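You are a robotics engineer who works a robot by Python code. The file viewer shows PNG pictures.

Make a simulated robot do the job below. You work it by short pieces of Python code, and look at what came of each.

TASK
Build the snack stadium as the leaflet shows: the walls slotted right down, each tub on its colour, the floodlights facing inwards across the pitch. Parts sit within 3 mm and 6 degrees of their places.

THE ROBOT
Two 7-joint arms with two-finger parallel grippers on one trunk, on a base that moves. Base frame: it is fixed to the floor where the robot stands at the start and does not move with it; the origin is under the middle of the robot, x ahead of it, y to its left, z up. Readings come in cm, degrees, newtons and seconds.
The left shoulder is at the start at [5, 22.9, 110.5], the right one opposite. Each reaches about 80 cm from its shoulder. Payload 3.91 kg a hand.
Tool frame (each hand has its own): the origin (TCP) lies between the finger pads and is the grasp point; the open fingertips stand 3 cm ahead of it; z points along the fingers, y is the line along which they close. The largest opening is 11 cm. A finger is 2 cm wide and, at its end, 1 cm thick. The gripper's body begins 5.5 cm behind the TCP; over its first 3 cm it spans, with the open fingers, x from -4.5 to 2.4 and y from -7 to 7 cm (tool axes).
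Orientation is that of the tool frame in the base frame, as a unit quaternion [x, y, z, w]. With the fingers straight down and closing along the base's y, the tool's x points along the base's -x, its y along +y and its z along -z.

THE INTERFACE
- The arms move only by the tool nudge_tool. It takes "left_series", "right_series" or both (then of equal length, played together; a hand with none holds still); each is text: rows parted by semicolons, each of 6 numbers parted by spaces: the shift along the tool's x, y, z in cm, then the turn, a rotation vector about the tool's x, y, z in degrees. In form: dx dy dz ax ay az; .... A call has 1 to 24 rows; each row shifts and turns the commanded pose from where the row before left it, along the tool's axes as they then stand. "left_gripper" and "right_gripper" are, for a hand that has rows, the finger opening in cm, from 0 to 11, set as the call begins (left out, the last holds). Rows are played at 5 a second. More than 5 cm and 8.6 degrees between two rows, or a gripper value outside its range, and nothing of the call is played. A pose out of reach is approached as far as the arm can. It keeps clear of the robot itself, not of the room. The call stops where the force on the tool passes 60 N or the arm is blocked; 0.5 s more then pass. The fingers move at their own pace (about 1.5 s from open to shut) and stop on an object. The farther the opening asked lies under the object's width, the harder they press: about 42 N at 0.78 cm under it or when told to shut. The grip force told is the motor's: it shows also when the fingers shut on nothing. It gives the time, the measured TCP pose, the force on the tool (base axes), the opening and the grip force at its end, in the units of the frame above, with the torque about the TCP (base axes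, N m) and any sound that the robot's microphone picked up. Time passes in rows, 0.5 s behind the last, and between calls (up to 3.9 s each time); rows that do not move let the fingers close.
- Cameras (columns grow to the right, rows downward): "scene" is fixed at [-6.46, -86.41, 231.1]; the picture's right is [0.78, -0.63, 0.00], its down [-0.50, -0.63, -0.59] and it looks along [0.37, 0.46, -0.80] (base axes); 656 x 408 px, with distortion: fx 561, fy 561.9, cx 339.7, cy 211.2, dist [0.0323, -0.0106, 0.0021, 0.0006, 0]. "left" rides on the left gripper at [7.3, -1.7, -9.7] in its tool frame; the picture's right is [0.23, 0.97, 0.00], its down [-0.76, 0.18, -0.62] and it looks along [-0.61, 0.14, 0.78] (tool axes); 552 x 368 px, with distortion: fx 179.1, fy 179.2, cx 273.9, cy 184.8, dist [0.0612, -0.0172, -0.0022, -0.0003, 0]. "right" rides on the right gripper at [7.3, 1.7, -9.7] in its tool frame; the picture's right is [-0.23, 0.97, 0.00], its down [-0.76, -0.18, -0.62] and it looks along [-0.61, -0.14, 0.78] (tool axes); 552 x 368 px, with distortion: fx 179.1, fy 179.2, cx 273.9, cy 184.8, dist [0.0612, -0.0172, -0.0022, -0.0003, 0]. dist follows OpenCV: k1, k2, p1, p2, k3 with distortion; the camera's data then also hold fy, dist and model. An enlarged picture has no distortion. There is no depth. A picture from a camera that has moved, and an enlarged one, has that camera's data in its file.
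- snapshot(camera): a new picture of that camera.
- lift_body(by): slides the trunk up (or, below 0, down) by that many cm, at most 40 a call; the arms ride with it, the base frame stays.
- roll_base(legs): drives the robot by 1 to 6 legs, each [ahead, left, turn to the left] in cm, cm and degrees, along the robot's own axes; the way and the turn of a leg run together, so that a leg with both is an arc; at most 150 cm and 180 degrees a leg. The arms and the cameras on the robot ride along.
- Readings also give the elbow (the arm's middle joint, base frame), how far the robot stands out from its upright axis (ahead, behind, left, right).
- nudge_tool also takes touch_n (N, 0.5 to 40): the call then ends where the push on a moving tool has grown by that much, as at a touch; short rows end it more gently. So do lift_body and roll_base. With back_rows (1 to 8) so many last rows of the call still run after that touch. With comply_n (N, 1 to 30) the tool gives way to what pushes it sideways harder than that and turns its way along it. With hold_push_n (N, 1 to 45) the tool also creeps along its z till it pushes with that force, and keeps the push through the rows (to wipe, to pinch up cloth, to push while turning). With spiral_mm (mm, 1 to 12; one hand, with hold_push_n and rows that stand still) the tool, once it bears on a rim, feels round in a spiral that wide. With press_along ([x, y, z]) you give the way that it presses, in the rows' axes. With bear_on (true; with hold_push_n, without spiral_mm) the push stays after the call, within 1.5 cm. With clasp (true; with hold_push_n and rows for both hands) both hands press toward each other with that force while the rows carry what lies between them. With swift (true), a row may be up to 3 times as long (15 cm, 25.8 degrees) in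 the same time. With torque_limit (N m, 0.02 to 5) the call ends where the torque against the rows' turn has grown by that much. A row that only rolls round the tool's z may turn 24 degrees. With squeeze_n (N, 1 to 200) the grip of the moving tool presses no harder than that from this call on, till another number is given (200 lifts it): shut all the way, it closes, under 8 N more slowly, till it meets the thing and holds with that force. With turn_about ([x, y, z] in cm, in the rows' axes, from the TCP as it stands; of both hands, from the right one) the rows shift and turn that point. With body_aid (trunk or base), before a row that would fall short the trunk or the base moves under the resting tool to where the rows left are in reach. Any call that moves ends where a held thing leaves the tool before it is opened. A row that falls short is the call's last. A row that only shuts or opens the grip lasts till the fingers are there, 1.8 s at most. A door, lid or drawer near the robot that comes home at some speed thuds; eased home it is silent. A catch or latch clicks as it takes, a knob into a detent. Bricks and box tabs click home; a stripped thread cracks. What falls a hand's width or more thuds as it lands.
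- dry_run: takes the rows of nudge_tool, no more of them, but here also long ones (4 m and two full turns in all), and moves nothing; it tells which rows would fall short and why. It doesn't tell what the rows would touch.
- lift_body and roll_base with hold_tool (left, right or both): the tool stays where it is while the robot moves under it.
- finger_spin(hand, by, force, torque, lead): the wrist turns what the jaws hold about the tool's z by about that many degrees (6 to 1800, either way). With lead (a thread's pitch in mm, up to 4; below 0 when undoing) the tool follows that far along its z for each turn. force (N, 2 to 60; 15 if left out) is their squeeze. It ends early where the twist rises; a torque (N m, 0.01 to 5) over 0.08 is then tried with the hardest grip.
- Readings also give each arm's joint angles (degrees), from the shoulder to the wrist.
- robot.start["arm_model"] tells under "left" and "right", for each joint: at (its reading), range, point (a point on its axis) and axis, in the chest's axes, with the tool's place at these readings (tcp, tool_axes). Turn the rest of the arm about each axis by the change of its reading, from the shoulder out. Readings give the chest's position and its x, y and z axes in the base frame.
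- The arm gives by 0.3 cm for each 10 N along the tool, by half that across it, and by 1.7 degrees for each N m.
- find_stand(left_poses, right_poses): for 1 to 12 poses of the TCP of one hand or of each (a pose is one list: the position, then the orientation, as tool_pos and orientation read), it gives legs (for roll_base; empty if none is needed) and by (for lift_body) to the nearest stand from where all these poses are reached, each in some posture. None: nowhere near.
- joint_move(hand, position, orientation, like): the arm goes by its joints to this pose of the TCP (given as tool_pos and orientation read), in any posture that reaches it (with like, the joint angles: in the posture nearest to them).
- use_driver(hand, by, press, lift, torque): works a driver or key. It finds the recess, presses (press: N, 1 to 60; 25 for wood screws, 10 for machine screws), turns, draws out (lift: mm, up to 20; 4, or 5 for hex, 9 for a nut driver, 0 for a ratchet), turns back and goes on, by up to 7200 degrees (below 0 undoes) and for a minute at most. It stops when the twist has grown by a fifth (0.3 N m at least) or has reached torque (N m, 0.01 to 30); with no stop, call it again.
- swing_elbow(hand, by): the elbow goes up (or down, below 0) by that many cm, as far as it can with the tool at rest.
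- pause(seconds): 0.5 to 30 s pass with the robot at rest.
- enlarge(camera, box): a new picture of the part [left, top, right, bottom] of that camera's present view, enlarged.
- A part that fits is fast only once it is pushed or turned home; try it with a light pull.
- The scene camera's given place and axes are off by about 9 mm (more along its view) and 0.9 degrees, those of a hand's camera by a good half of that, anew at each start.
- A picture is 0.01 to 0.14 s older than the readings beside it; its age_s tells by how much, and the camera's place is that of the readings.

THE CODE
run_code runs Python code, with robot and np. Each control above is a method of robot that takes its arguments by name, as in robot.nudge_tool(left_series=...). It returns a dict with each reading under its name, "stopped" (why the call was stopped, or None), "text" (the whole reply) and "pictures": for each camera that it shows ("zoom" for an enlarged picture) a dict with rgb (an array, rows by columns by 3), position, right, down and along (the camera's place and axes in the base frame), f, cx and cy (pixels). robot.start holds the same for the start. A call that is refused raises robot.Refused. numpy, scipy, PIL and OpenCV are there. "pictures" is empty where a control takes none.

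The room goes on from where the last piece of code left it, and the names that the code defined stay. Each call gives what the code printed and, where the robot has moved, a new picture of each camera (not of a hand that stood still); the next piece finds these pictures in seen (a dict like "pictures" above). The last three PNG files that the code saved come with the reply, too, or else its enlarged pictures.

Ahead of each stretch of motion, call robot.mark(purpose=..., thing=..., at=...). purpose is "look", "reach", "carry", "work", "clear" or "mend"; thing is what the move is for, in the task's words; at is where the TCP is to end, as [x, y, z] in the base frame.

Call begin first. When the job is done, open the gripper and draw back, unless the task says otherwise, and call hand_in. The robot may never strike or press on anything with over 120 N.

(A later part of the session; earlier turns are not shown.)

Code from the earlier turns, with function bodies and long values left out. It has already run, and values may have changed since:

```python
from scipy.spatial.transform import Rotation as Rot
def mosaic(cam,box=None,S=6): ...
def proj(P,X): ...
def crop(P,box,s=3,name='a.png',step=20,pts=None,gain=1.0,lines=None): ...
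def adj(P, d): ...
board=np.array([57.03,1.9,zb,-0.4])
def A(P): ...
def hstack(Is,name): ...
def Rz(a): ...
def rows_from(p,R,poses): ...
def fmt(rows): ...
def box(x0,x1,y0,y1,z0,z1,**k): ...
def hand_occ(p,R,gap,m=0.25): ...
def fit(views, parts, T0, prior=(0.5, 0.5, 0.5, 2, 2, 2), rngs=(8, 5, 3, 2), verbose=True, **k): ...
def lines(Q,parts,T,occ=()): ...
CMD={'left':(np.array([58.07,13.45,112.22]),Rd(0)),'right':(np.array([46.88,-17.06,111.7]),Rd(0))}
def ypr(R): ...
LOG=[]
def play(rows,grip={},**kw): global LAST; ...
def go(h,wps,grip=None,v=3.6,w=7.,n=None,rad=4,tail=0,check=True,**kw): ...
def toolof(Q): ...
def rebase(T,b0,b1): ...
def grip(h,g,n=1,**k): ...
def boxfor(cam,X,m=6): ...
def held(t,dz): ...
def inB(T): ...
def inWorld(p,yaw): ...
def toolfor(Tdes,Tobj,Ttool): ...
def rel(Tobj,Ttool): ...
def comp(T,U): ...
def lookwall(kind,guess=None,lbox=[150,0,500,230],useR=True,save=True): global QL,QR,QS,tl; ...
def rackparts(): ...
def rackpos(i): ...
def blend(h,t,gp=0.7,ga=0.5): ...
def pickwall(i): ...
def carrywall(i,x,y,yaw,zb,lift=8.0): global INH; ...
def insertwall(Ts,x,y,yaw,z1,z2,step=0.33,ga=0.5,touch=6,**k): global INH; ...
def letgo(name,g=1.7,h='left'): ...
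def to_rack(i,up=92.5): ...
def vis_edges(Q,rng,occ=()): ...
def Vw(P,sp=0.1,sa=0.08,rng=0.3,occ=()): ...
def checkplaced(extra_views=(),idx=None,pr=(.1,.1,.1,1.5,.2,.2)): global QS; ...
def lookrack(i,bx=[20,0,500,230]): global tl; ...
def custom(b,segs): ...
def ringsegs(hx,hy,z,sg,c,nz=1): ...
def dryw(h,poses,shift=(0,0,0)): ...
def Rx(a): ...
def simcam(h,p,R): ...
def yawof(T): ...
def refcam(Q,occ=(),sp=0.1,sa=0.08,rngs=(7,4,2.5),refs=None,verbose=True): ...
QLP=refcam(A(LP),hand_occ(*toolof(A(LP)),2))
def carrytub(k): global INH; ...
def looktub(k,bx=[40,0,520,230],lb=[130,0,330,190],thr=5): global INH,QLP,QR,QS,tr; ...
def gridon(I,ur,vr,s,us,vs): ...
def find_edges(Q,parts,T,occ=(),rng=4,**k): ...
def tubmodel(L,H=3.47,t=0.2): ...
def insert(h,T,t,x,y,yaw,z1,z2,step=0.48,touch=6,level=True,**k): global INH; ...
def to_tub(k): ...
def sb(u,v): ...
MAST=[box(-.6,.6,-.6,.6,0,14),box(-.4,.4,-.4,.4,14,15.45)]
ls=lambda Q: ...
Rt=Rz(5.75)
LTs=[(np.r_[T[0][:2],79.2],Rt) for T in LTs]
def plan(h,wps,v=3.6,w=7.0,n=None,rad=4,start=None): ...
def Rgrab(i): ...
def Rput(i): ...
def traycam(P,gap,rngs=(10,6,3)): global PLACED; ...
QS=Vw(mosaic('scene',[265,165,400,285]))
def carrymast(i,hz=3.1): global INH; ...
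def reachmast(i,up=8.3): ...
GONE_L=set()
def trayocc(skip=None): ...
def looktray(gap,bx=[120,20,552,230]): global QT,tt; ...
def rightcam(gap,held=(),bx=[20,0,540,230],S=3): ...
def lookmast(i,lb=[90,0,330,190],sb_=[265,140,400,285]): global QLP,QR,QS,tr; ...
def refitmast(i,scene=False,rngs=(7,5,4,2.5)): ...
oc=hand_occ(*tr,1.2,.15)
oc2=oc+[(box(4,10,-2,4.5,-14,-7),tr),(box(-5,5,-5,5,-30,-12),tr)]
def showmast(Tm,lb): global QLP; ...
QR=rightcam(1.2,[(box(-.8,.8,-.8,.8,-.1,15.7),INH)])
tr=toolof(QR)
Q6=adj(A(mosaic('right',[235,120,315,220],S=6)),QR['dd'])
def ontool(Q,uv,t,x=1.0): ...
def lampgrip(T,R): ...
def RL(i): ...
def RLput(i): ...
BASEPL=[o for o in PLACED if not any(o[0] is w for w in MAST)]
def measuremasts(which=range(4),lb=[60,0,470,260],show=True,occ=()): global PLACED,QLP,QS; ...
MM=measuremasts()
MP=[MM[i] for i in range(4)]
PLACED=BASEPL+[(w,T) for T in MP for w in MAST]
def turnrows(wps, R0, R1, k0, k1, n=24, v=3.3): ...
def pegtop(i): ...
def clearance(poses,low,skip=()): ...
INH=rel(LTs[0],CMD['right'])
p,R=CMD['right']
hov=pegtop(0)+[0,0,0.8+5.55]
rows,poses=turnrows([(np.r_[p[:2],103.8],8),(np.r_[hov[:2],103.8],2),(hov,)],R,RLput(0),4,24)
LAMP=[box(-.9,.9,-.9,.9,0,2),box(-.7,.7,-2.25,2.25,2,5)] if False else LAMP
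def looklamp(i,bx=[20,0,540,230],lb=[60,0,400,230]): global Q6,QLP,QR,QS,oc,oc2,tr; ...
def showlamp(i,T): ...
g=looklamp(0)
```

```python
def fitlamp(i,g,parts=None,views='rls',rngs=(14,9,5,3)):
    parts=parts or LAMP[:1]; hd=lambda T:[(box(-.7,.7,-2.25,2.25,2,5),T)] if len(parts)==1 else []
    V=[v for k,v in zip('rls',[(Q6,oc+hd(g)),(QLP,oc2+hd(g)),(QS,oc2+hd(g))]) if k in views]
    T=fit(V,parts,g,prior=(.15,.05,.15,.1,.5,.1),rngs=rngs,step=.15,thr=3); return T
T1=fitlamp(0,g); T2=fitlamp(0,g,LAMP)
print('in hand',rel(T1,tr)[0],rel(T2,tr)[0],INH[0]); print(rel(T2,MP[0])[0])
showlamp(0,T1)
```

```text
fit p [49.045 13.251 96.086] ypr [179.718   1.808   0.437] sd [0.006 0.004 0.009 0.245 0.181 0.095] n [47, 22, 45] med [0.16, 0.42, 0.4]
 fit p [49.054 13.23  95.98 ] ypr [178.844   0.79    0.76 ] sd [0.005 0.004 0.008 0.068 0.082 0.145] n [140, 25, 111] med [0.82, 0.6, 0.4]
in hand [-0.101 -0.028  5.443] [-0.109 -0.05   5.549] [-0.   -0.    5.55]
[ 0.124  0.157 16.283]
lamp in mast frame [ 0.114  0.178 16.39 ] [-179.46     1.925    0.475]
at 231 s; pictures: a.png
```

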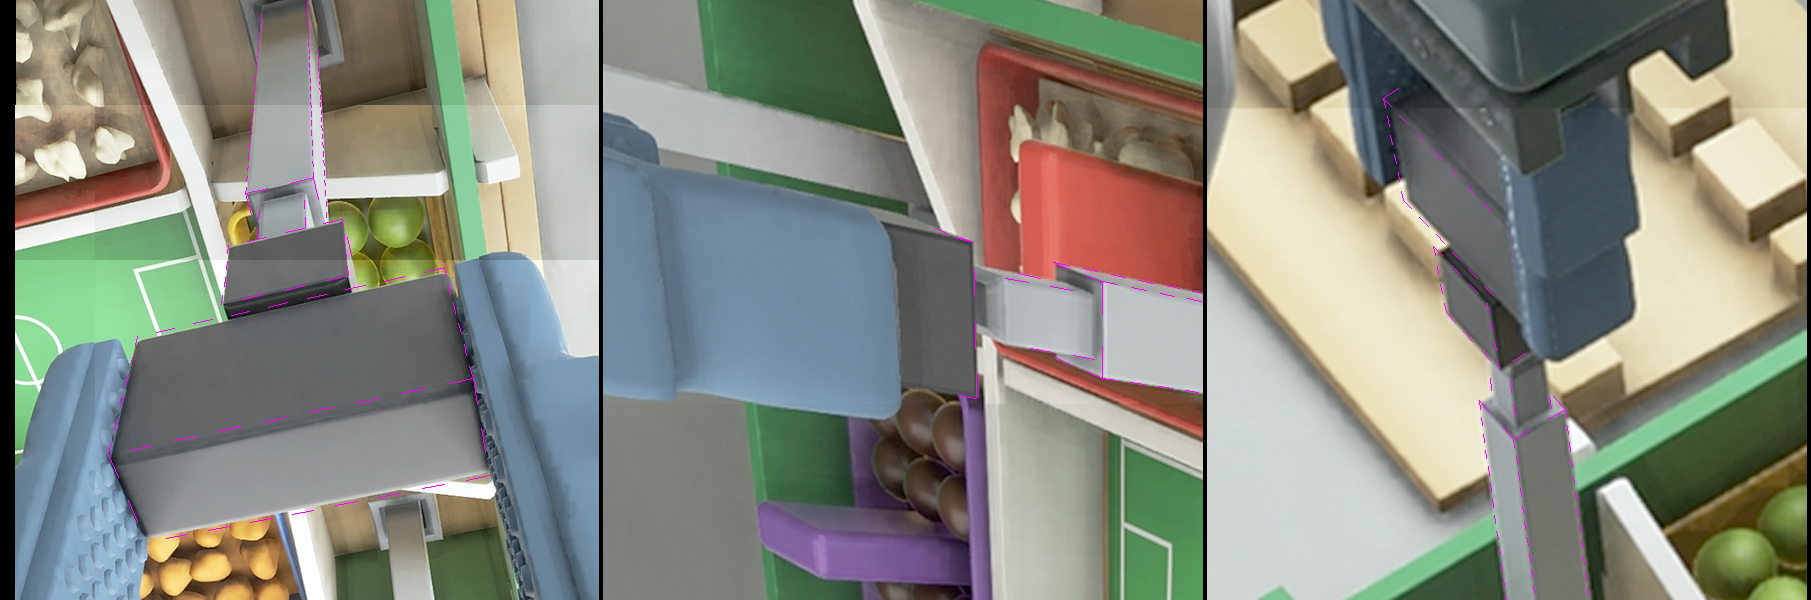

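```python
def putlamp(i,T,z1=16.1,z2=13.8,touch=5):
    pg=inB((MP[i][0]+MP[i][1]@[0,0,15],MP[i][1]))[0]
    return insert('right',T,tr,pg[0],pg[1],180 if i<2 else 0,z1,z2,step=0.33,touch=touch)
T=(T1[0]-[0,.005,.01],g[1])
r=putlamp(0,T)
g=looklamp(0)
```

```text
right pos [48.71 13.09 99.06] ypr [-0.458 -0.344  0.001] | minus cmd [-0.101 -0.015  0.108] [-0.048 -0.201 -0.115] | F [-0.6, -0.1, 0.1] M [-0.02, -0.01, 0.0] gap 4.45 grip 41.8 q [98.6, -7.7, -83.8, 89.9, -81.7, 95.0, -81.0]
stopped: stopped in row 8 (right hand): the force on the tool changed by as much as was asked; the commanded pose now lies on the row's line, as far along as the tool got | time_s: 233.5 | right joints allow a turn about the tool's z of: [280.0, -90.0] | stopped in row 8 (right hand): the force on the tool changed by as much as was asked; the commanded pose now lies on the row's line, as far along as the tool got | chest [16.09, 0.03, 110.45]
   right patch pts 0 part pts 1038 shift [-0.064 -0.074 -0.154  0.082 -0.087 -0.055] med 0.22
tool by sight [48.751 13.063 99.154] [-0.504 -0.191  0.08 ] cmd [48.71 13.09 99.06] [-0.458 -0.344  0.001]
   left patch pts 0 part pts 868 shift [ 0.02   0.162 -0.08   0.095 -0.004  0.004] med 0.18
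lamp in mast frame [-0.053 -0.04  14.005] [-179.684    0.309   -0.042]
at 234 s; pictures: scene, right, a.png
```

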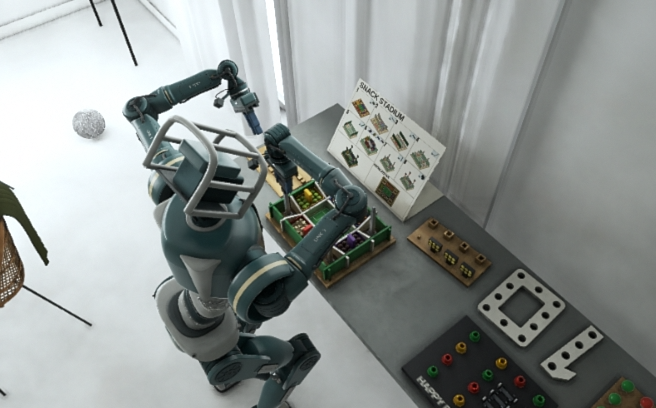

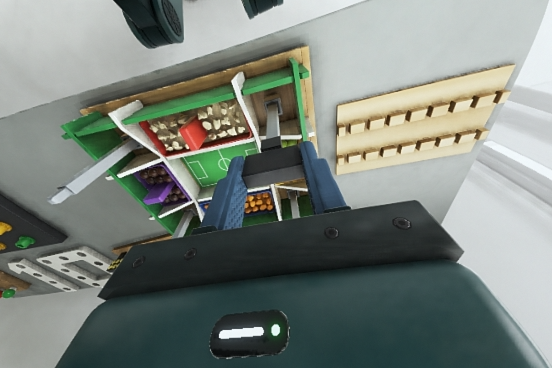

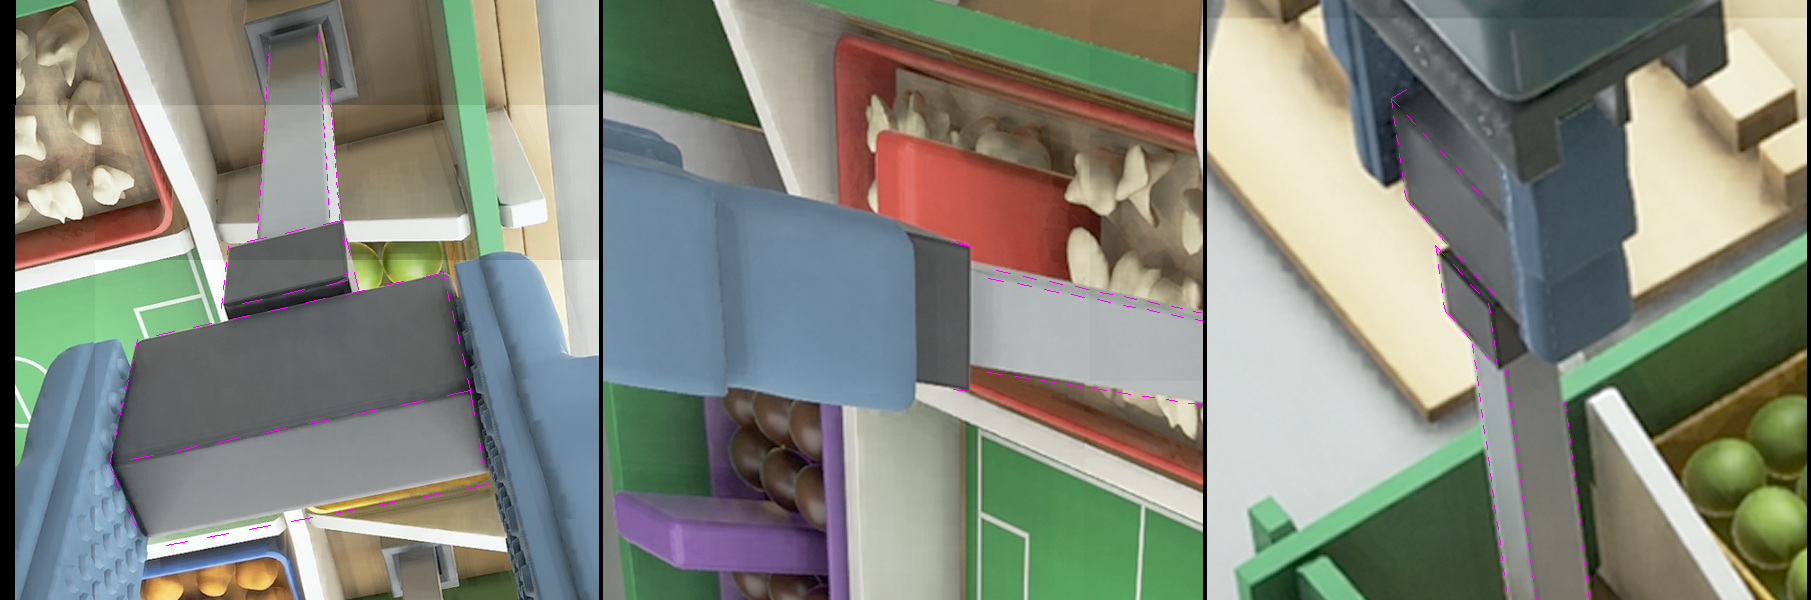

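```python
CMD['right']=(tr[0].copy(),tr[1]); LP={0:g}
LAMPW=[box(-.9,.9,-.9,.9,0,2),box(-.7,.7,-2.25,2.25,2,5)]
letgo('floodlight lamp',5.3,'right')
p,R=CMD['right']; gp=lampgrip(LTs[1],RL(1))
robot.mark(purpose='reach',thing='floodlight lamp',at=gp.tolist())
rows,poses=turnrows([(p+[0,0,7],3.2),(np.r_[gp[:2],101.5],8),(gp+[0,0,4.2],)],R,RL(1),4,24)
print(np.array([q for q,_ in poses]).round(1)[[0,1,2,3,4,5,-6,-5,-4,-3,-2,-1]]); clearance(poses,3)
d=robot.dry_run(right_series=fmt(rows))['text']; print(d)
assert 'every row' in d
r=play({'right':rows})
looktray(5.3,[100,0,552,230])
```

```text
right pos [48.71 13.1  99.06] ypr [-0.458 -0.344  0.001] | minus cmd [-0.041  0.037 -0.094] [-0.08  -0.152  0.046] | F [-0.2, 0.0, 0.3] M [0.01, -0.02, -0.02] gap 5.3 grip 0.0 q [98.6, -7.7, -83.8, 89.9, -81.8, 95.0, -81.0]
stopped: None | time_s: 234.1 | right joints allow a turn about the tool's z of: [280.0, -90.0] | chest [16.1, 0.03, 110.45]
turn [   0.285    0.135 -173.746] max row 3.0389008548705907 8.475405606947229
[[ 48.8  13.1 100. ]
 [ 48.8  13.1 102.1]
 [ 49.1  12.6 105. ]
 [ 50.7  10.4 105.8]
 [ 52.5   8.  105.6]
 [ 54.4   5.6 105.3]
 [ 77.4 -25.3  99.3]
 [ 78.1 -26.3  96.5]
 [ 78.1 -26.3  93.5]
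 [ 78.1 -26.3  91. ]
 [ 78.1 -26.3  89.5]
 [ 78.1 -26.3  89. ]]
0 [(np.float64(0.2), np.float64(1.7)), (np.float64(0.2), np.float64(3.8)), (np.float64(0.5), np.float64(6.7)), (np.float64(3.2), np.float64(7.5)), (np.float64(6.3), np.float64(7.3))]
1 []
2 []
3 [(np.float64(4.2), np.float64(5.6)), (np.float64(1.2), np.float64(5.3)), (np.float64(1.9), np.float64(5.0)), (np.float64(4.9), np.float64(4.7))]
every row is in reach
right pos [ 78.16 -26.51  89.02] ypr [-174.499   -0.245    0.332] | minus cmd [ 0.018 -0.171  0.07 ] [-0.355  0.212 -0.248] | F [-0.3, -0.3, 0.2] M [-0.01, -0.02, 0.04] gap 5.3 grip 0.1 q [90.9, 27.1, -98.3, 48.4, -84.3, 85.0, 15.5]
stopped: None | time_s: 239.4 | right joints allow a turn about the tool's z of: [150.0, -180.0] | chest [16.1, 0.03, 110.44]
   right patch pts 0 part pts 205 shift [ 0.055 -0.049 -0.096  0.012  0.07   0.001] med 0.56
tool by sight [ 78.136 -26.503  88.969] [-174.343   -0.263    0.297] cmd [ 78.142 -26.339  88.95 ] [-174.25   -0.      0.  ]
at 239 s; pictures: scene, right, a.png
```

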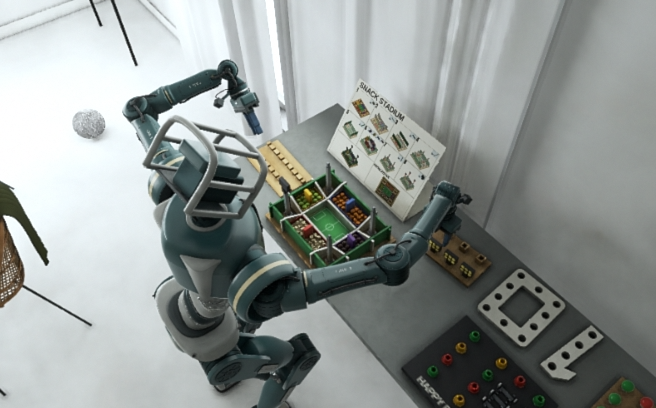

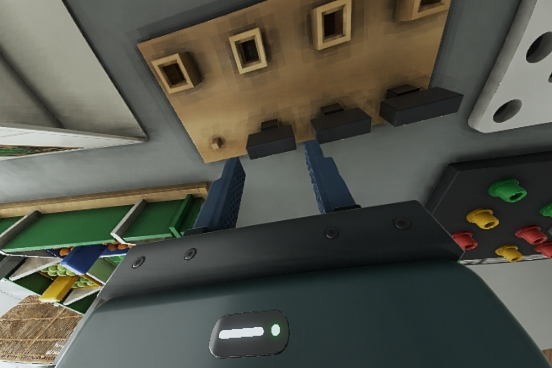

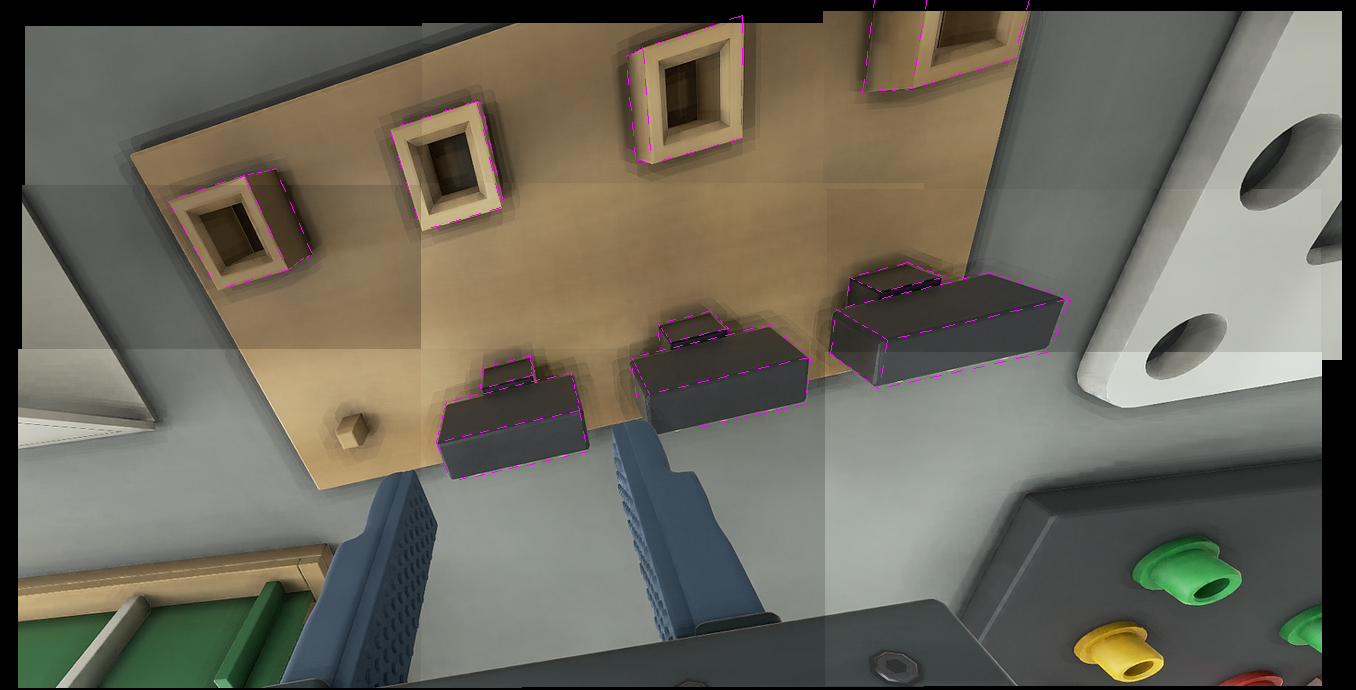

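```python
PLACED+=[(w,LP[0]) for w in LAMP]
blend('right',tt,gp=.9)
r=go('right',[(lampgrip(LTs[1],RL(1)),RL(1))],v=1.6,touch_n=8)
assert not r['stopped']
r=grip('right',0)
assert 4.3<r['right_finger_gap']<4.6
INH=rel(LTs[1],CMD['right']); INH=(INH[0]+[-.07,0,-.08],INH[1]); p,R=CMD['right']
hov=pegtop(1)+[-.07,0,0.8+5.5]
rows,poses=turnrows([(np.r_[p[:2],103.6],9),(np.r_[hov[:2],103.6],2),(hov,)],R,RLput(1),4,24)
print(np.array([q for q,_ in poses]).round(1)[:5]); clearance(poses,5.55)
d=robot.dry_run(right_series=fmt(rows))['text']; print(d); assert 'every row' in d
robot.mark(purpose='carry',thing='floodlight lamp',at=(hov-[0,0,2.4]).tolist())
r=play({'right':rows}); GONE_L.add(1)
g=looklamp(1,lb=[40,0,400,230])
T1=fitlamp(1,g); print('in hand',rel(T1,tr)[0],INH[0]); showlamp(1,(T1[0],g[1]))
```

```text
right pos [ 78.24 -26.36  84.86] ypr [-174.269    0.       0.   ] | minus cmd [ 0.098 -0.021  0.11 ] [ 0.    -0.    -0.019] | F [-0.7, -0.3, 0.1] M [0.0, -0.02, 0.02] gap 5.3 grip 0.0 q [86.7, 26.2, -98.6, 46.9, -85.1, 80.6, 14.7]
stopped: None | time_s: 241.5 | right joints allow a turn about the tool's z of: [150.0, -180.0] | chest [16.1, 0.03, 110.44]
right pos [ 78.24 -26.36  84.87] ypr [-174.269    0.       0.   ] | minus cmd [ 0.098 -0.021  0.12 ] [ 0.    -0.    -0.019] | F [-0.9, -0.3, 0.3] M [0.02, -0.02, 0.01] gap 4.49 grip 41.7 q [86.7, 26.2, -98.6, 46.8, -85.1, 80.6, 14.7]
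stopped: None | time_s: 242.5 | right joints allow a turn about the tool's z of: [150.0, -180.0] | chest [16.1, 0.03, 110.44]
turn [  0.     -0.    173.802] max row 2.3617621265950297 8.478124440472152
[[ 78.1 -26.3  85.4]
 [ 78.1 -26.3  87. ]
 [ 78.1 -26.3  89.4]
 [ 78.1 -26.3  91.7]
 [ 78.1 -26.3  94.1]]
0 []
1 [(np.float64(6.7), np.float64(2.8)), (np.float64(4.4), np.float64(2.8)), (np.float64(2.0), np.float64(2.8)), (np.float64(0.1), np.float64(2.3)), (np.float64(0.1), np.float64(1.1)), (np.float64(0.1), np.float64(0.8))]
2 []
3 []
every row is in reach
right pos [ 48.74  -9.82 101.5 ] ypr [-0.688 -0.001 -0.229] | minus cmd [ 0.057  0.081 -0.099] [-0.229  0.001 -0.239] | F [-0.1, 0.8, -0.7] M [-0.03, 0.0, 0.0] gap 4.49 grip 41.9 q [101.0, 35.6, -80.3, 123.8, -73.5, 98.4, -89.3]
stopped: None | time_s: 247.8 | right joints allow a turn about the tool's z of: [300.0, -80.0] | chest [16.09, 0.04, 110.4]
   right patch pts 0 part pts 1140 shift [-0.019  0.03  -0.126  0.069 -0.103 -0.093] med 0.31
tool by sight [ 48.673  -9.766 101.626] [-0.594 -0.01  -0.264] cmd [ 48.683  -9.901 101.599] [-0.448  0.    -0.   ]
   left patch pts 0 part pts 906 shift [ 0.033  0.165 -0.079  0.097 -0.007  0.003] med 0.18
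lamp in mast frame [-0.011  0.11  16.457] [179.922   0.1     0.33 ]
 fit p [48.802 -9.807 96.102] ypr [179.429   2.251   0.491] sd [0.006 0.004 0.011 0.205 0.149 0.094] n [51, 19, 47] med [0.16, 0.7, 0.4]
in hand [-0.129 -0.015  5.524] [-0.07 -0.    5.47]
lamp in mast frame [ 0.048  0.095 16.403] [179.922   0.1     0.33 ]
at 248 s; pictures: scene, right, a.png
```

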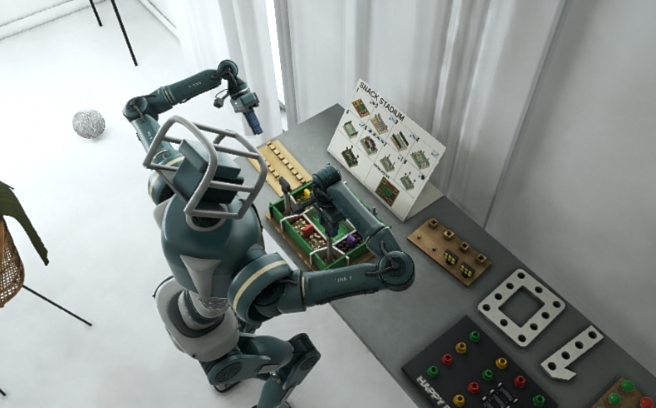

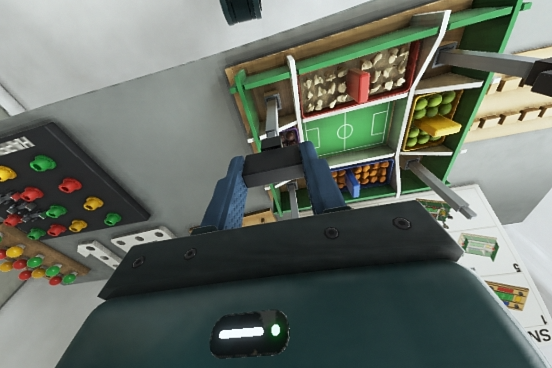

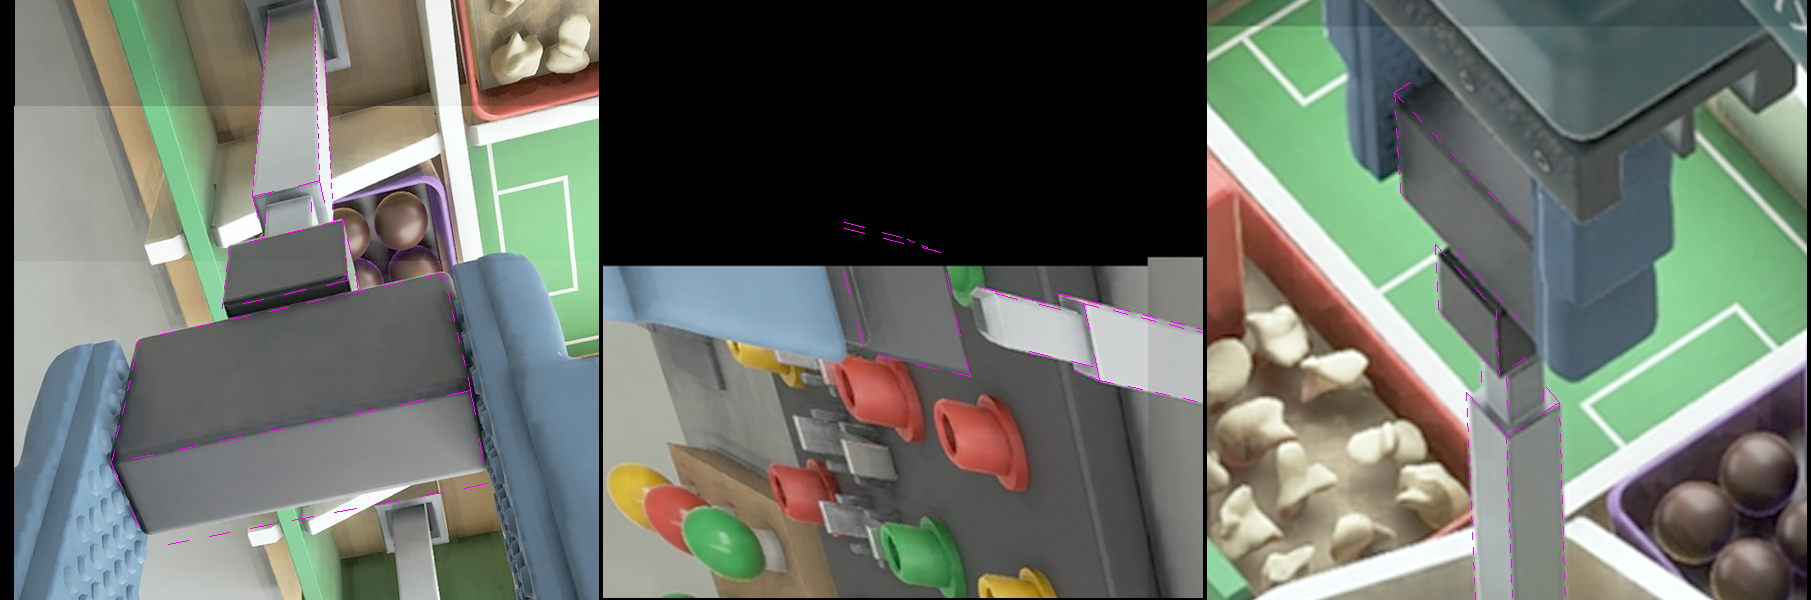

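```python
r=putlamp(1,(T1[0],g[1]))
g=looklamp(1,lb=[40,0,400,230])
```

```text
right pos [48.68 -9.8  99.15] ypr [-0.802 -0.002 -0.229] | minus cmd [0.057 0.07  0.126] [-0.079  0.006 -0.252] | F [1.1, 0.1, 0.9] M [-0.01, 0.01, -0.03] gap 4.49 grip 41.5 q [98.3, 36.1, -82.2, 125.4, -77.1, 96.5, -88.8]
stopped: stopped in row 8 (right hand): the force on the tool changed by as much as was asked; the commanded pose now lies on the row's line, as far along as the tool got | time_s: 250.1 | right joints allow a turn about the tool's z of: [300.0, -80.0] | stopped in row 8 (right hand): the force on the tool changed by as much as was asked; the commanded pose now lies on the row's line, as far along as the tool got | chest [16.04, -0.03, 110.37]
   right patch pts 0 part pts 1011 shift [-0.001  0.089 -0.037 -0.024 -0.17  -0.02 ] med 0.33
tool by sight [48.627 -9.851 99.239] [-0.772  0.018 -0.227] cmd [48.68 -9.8  99.15] [-0.802 -0.002 -0.229]
   left patch pts 0 part pts 910 shift [ 0.024  0.158 -0.085  0.097 -0.003  0.01 ] med 0.19
lamp in mast frame [ 0.003  0.01  14.016] [179.744   0.072   0.292]
at 250 s; pictures: scene, right, a.png
```

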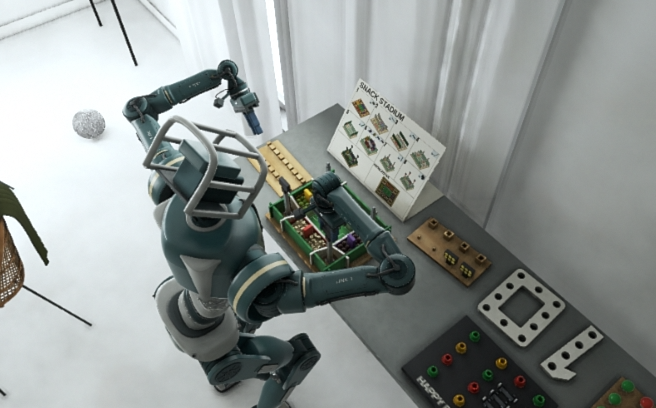

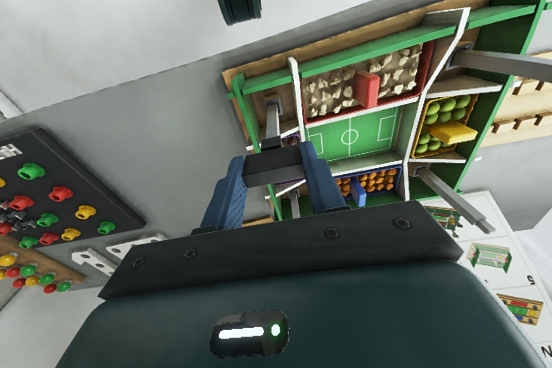

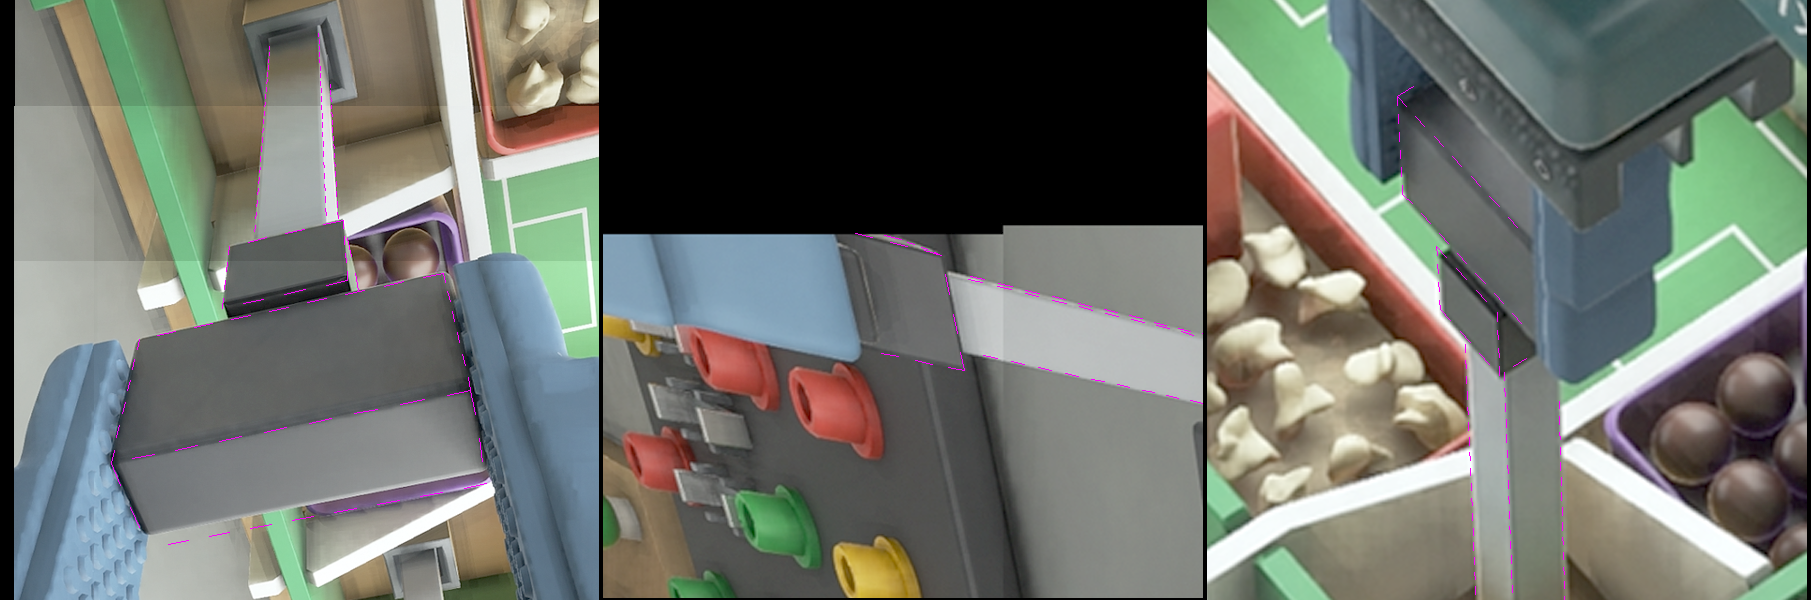

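```python
CMD['right']=(tr[0].copy(),tr[1]); LP[1]=g
letgo('floodlight lamp',5.3,'right')
p,R=CMD['right']; gp=lampgrip(LTs[2],RL(2))
robot.mark(purpose='reach',thing='floodlight lamp',at=gp.tolist())
rows,poses=turnrows([(p+[0,0,6.8],3.0),(np.r_[gp[:2],99],8),(gp+[0,0,4.2],)],R,RL(2),4,24)
print(np.array([q for q,_ in poses]).round(1)[[0,1,2,3,4,5,-6,-5,-4,-3,-2,-1]]); clearance(poses,3)
d=robot.dry_run(right_series=fmt(rows))['text']; print(d)
assert 'every row' in d and rows[10,5]>0
r=play({'right':rows})
looktray(5.3,[60,0,500,230])
```

```text
right pos [48.66 -9.82 99.15] ypr [-0.803 -0.342  0.232] | minus cmd [ 0.033  0.031 -0.089] [ 0.453 -0.366 -0.029] | F [0.4, 0.3, 0.5] M [-0.02, -0.02, 0.03] gap 5.28 grip 0.1 q [98.2, 36.4, -82.0, 125.8, -77.4, 96.2, -88.8]
stopped: None | time_s: 250.6 | right joints allow a turn about the tool's z of: [300.0, -80.0] | chest [16.05, -0.03, 110.37]
turn [   7.561   -0.015 -173.329] max row 2.4233923155121473 8.46312506108821
[[ 48.6  -9.9  99.9]
 [ 48.6  -9.9 101.6]
 [ 48.7  -9.9 104. ]
 [ 50.  -10.9 105.5]
 [ 51.9 -12.3 105.3]
 [ 53.8 -13.8 104.8]
 [ 77.8 -32.1  97.2]
 [ 78.6 -32.7  95. ]
 [ 78.6 -32.7  92.6]
 [ 78.6 -32.7  90.6]
 [ 78.6 -32.7  89.3]
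 [ 78.6 -32.7  88.9]]
0 []
1 [(np.float64(0.1), np.float64(1.6)), (np.float64(0.1), np.float64(3.3)), (np.float64(0.1), np.float64(5.7)), (np.float64(1.6), np.float64(7.2)), (np.float64(4.0), np.float64(7.0)), (np.float64(6.4), np.float64(6.5))]
2 []
3 []
every row is in reach
right pos [ 78.77 -32.65  88.84] ypr [-174.038    5.396   -0.063] | minus cmd [ 0.137  0.096 -0.103] [ 0.103 -0.387  0.218] | F [0.1, 0.0, 0.7] M [-0.01, 0.02, 0.0] gap 5.28 grip 0.0 q [88.1, 34.8, -91.5, 50.4, -90.3, 81.7, 9.6]
stopped: None | time_s: 256.1 | right joints allow a turn about the tool's z of: [160.0, -180.0] | chest [16.03, 0.05, 110.25]
   right patch pts 0 part pts 166 shift [ 0.072 -0.093 -0.067  0.061  0.039  0.029] med 0.46
tool by sight [ 78.806 -32.647  88.798] [-173.947    5.391   -0.006] cmd [ 78.633 -32.746  88.943] [-174.25    5.      0.  ]
at 256 s; pictures: scene, right, a.png
```

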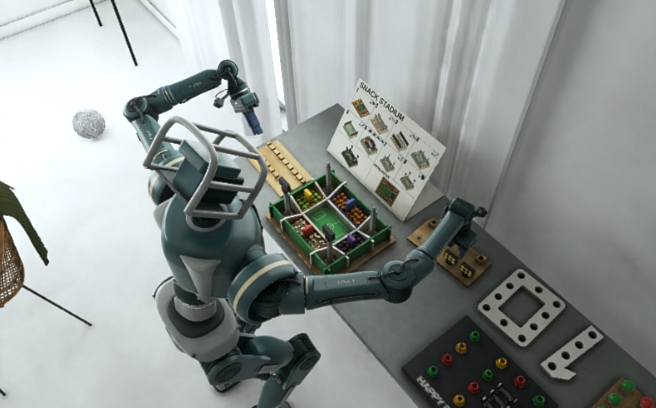

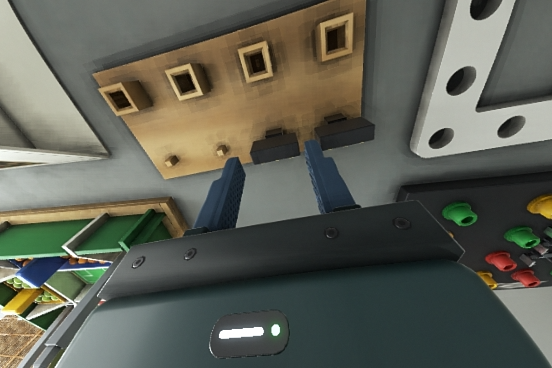

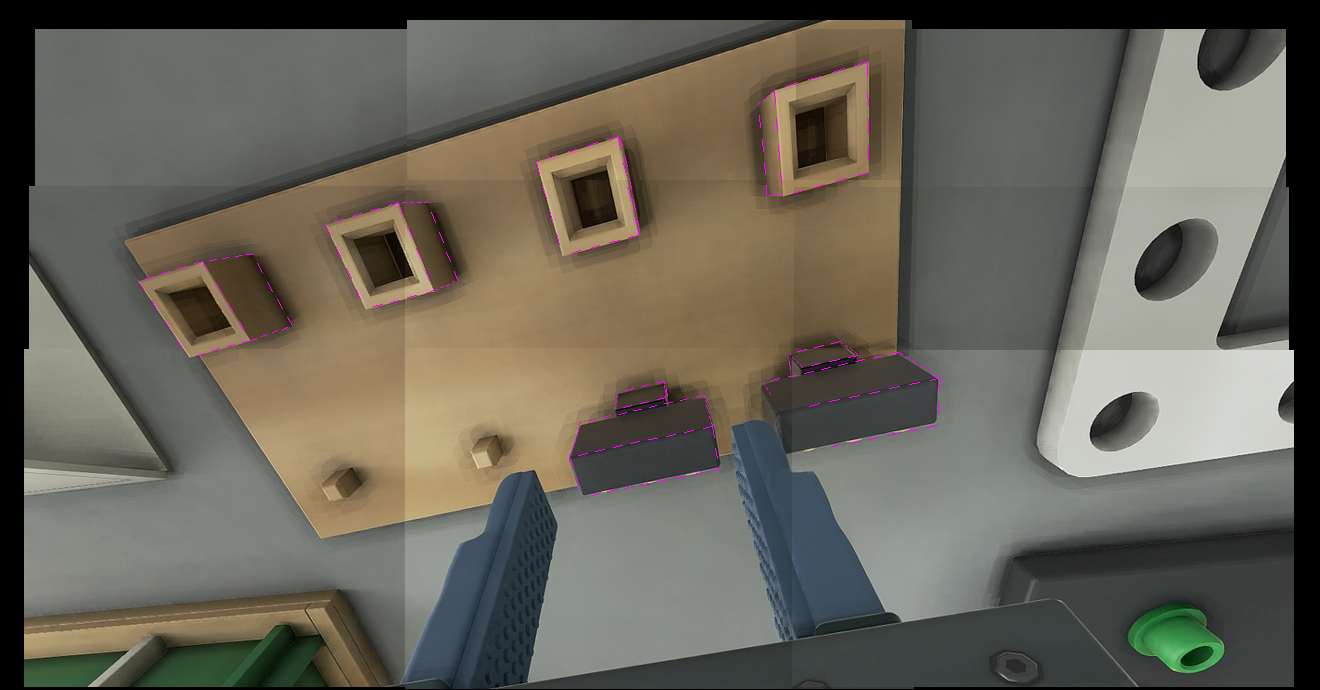

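```python
PLACED+=[(w,LP[1]) for w in LAMP]
print([np.round(l[1]['right_elbow']) for l in LOG[-26:]])
def farlamp(i):
    global INH,r,g,T1
    blend('right',tt,gp=.8)
    r=go('right',[(lampgrip(LTs[i],RL(i)),RL(i))],v=1.6,touch_n=8)
    assert not r['stopped']
    r=grip('right',0)
    assert 4.3<r['right_finger_gap']<4.6
    p,R=CMD['right']; INH=rel((LTs[i][0]+Rt@[-.09,0,.03],LTs[i][1]),(p,R))
    hov,Rh=toolfor((pegtop(i)+[0,0,.8],Rz(board[3])),comp((p,R),INH),(p,R))
    wps=[(np.r_[p[:2],103.7],R,9),(np.r_[hov[:2],103.7],Rh,2),(hov,Rh)]
    rows,poses=plan('right',wps,v=3.3); clearance(poses,5.55); print(len(rows),hov,ypr(Rh))
    robot.mark(purpose='carry',thing='floodlight lamp',at=(hov-[0,0,2.4]).tolist())
    r=go('right',wps,v=3.3); GONE_L.add(i)
    g=looklamp(i,lb=[100,0,460,230])
    T1=fitlamp(i,g,views='rl'); print('in hand',rel(T1,tr)[0],INH[0]); showlamp(i,(T1[0],g[1]))
assert min(l[1]['right_elbow'][2] for l in LOG[-26:])>105
farlamp(2)
```

```text
[array([ 47., -39., 113.]), array([ 46., -42., 110.]), array([ 49., -37., 110.]), array([ 49., -37., 109.]), array([ 51., -16., 114.]), array([ 51., -16., 113.]), array([ 51., -16., 113.]), array([ 44., -44., 110.]), array([ 47., -40., 110.]), array([ 47., -40., 110.]), array([ 48., -38., 115.]), array([ 48., -38., 114.]), array([ 48., -38., 114.]), array([ 50., -33., 110.]), array([ 51., -32., 108.]), array([ 51., -32., 108.]), array([ 51., -16., 117.]), array([ 51., -17., 115.]), array([ 51., -17., 115.]), array([ 49., -35., 111.]), array([ 50., -35., 109.]), array([ 50., -35., 109.]), array([ 47., -40., 116.]), array([ 47., -40., 114.]), array([ 47., -40., 115.]), array([ 48., -39., 109.])]
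right pos [ 78.56 -32.72  84.64] ypr [-174.168    5.071   -0.43 ] | minus cmd [-0.073  0.026 -0.103] [ 0.434 -0.027  0.12 ] | F [0.7, 0.5, 0.1] M [0.0, 0.02, 0.0] gap 5.28 grip 0.1 q [84.0, 34.1, -91.8, 48.7, -90.8, 77.8, 8.9]
stopped: None | time_s: 258.3 | right joints allow a turn about the tool's z of: [160.0, -180.0] | chest [16.03, 0.05, 110.25]
right pos [ 78.55 -32.7   84.68] ypr [-174.168    5.071   -0.43 ] | minus cmd [-0.083  0.046 -0.063] [ 0.434 -0.027  0.12 ] | F [-0.3, -0.2, 0.1] M [-0.05, 0.0, 0.01] gap 4.49 grip 42.2 q [84.1, 34.1, -91.8, 48.8, -90.8, 77.8, 9.0]
stopped: None | time_s: 259.2 | right joints allow a turn about the tool's z of: [160.0, -180.0] | chest [16.03, 0.05, 110.25]
0 []
1 []
2 [(np.float64(6.3), np.float64(2.9)), (np.float64(3.1), np.float64(2.9)), (np.float64(0.5), np.float64(2.6)), (np.float64(0.1), np.float64(1.3)), (np.float64(0.1), np.float64(0.8))]
3 [(np.float64(6.3), np.float64(2.9))]
23 [ 65.747  12.942 101.588] [179.552   5.      0.   ]
right pos [ 65.59  13.02 101.88] ypr [179.87    5.043  -0.35 ] | minus cmd [-0.157  0.078  0.292] [ 0.348 -0.045  0.349] | F [-0.5, 0.2, -0.7] M [-0.01, 0.0, 0.0] gap 4.49 grip 41.8 q [103.0, -14.1, -88.7, 50.7, -83.5, 94.2, 65.3]
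stopped: None | time_s: 264.1 | right joints allow a turn about the tool's z of: [110.0, -230.0] | chest [16.11, 0.07, 110.38]
   right patch pts 0 part pts 1147 shift [ 0.054 -0.052 -0.122 -0.115 -0.015  0.068] med 0.28
tool by sight [ 65.645  12.904 101.934] [179.861   4.771  -0.284] cmd [ 65.747  12.942 101.588] [179.552   5.      0.   ]
   left patch pts 0 part pts 911 shift [ 0.021  0.165 -0.082  0.098  0.003  0.011] med 0.18
lamp in mast frame [-0.124 -0.007 16.746] [0.657 0.247 0.042]
 fit p [65.64  12.945 96.439] ypr [-0.285  1.512  0.497] sd [0.005 0.005 0.007 0.212 0.156 0.204] n [49, 61] med [0.19, 0.41]
in hand [-0.462 -0.014  5.476] [-0.418  0.     5.498]
lamp in mast frame [-0.169  0.006 16.765] [0.657 0.247 0.042]
at 264 s; pictures: scene, right, a.png
```

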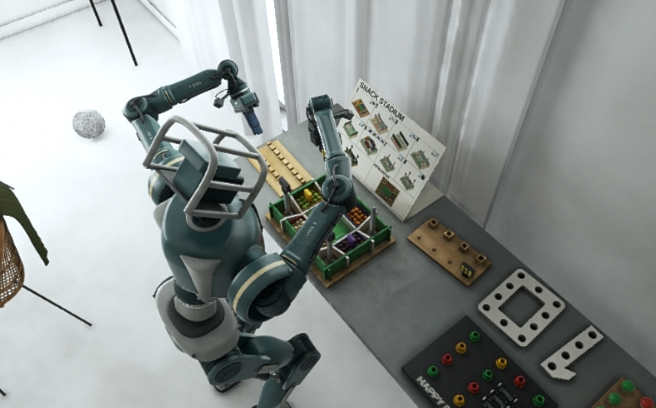

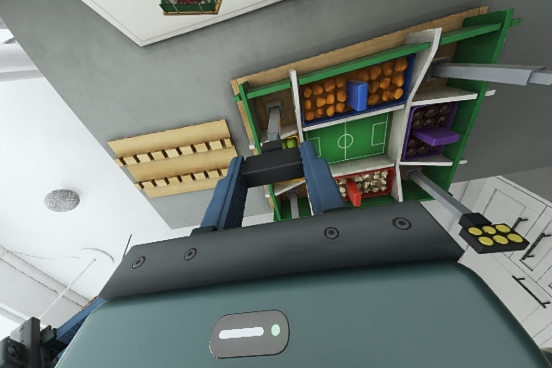

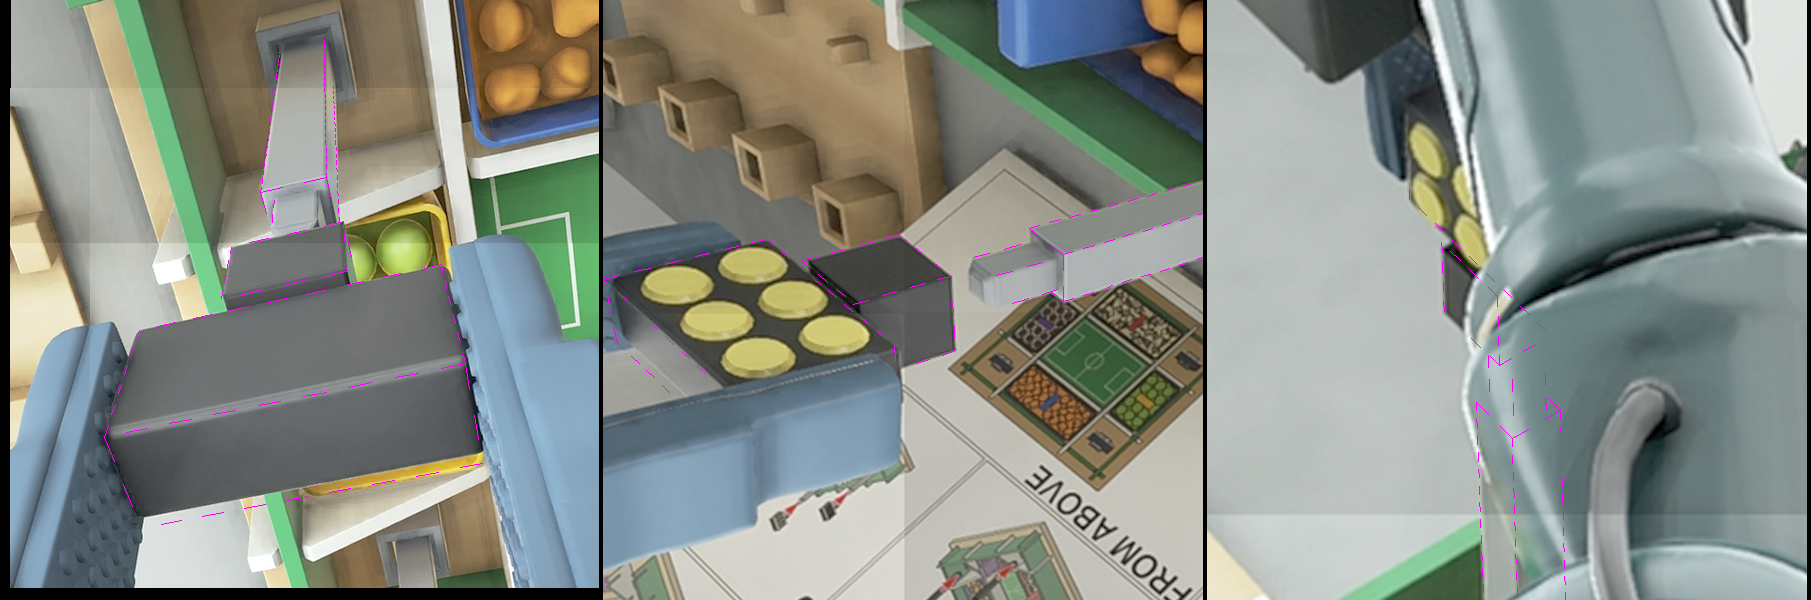

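```python
r=putlamp(2,(T1[0],g[1]),z1=16.3)
g=looklamp(2,lb=[100,0,460,230])
```

```text
right pos [65.84 12.85 99.06] ypr [179.415   5.043  -0.255] | minus cmd [ 0.033 -0.066  0.065] [ 0.104 -0.194 -0.264] | F [0.5, -0.5, 2.5] M [0.02, 0.04, -0.01] gap 4.49 grip 42.0 q [100.3, -13.4, -90.4, 52.5, -84.8, 91.6, 66.6]
stopped: None | time_s: 266.2 | right joints allow a turn about the tool's z of: [100.0, -230.0] | chest [16.08, 0.06, 110.39]
   right patch pts 0 part pts 1052 shift [-0.053 -0.191 -0.163 -0.282 -0.051 -0.002] med 0.3
tool by sight [65.856 12.813 99.149] [179.341   4.752  -0.398] cmd [65.807 12.916 98.995] [179.689   4.849  -0.15 ]
   left patch pts 0 part pts 909 shift [ 0.019  0.17  -0.092  0.099 -0.     0.018] med 0.18
lamp in mast frame [ 0.041 -0.084 13.98 ] [0.147 0.263 0.156]
at 266 s; pictures: scene, right, a.png
```

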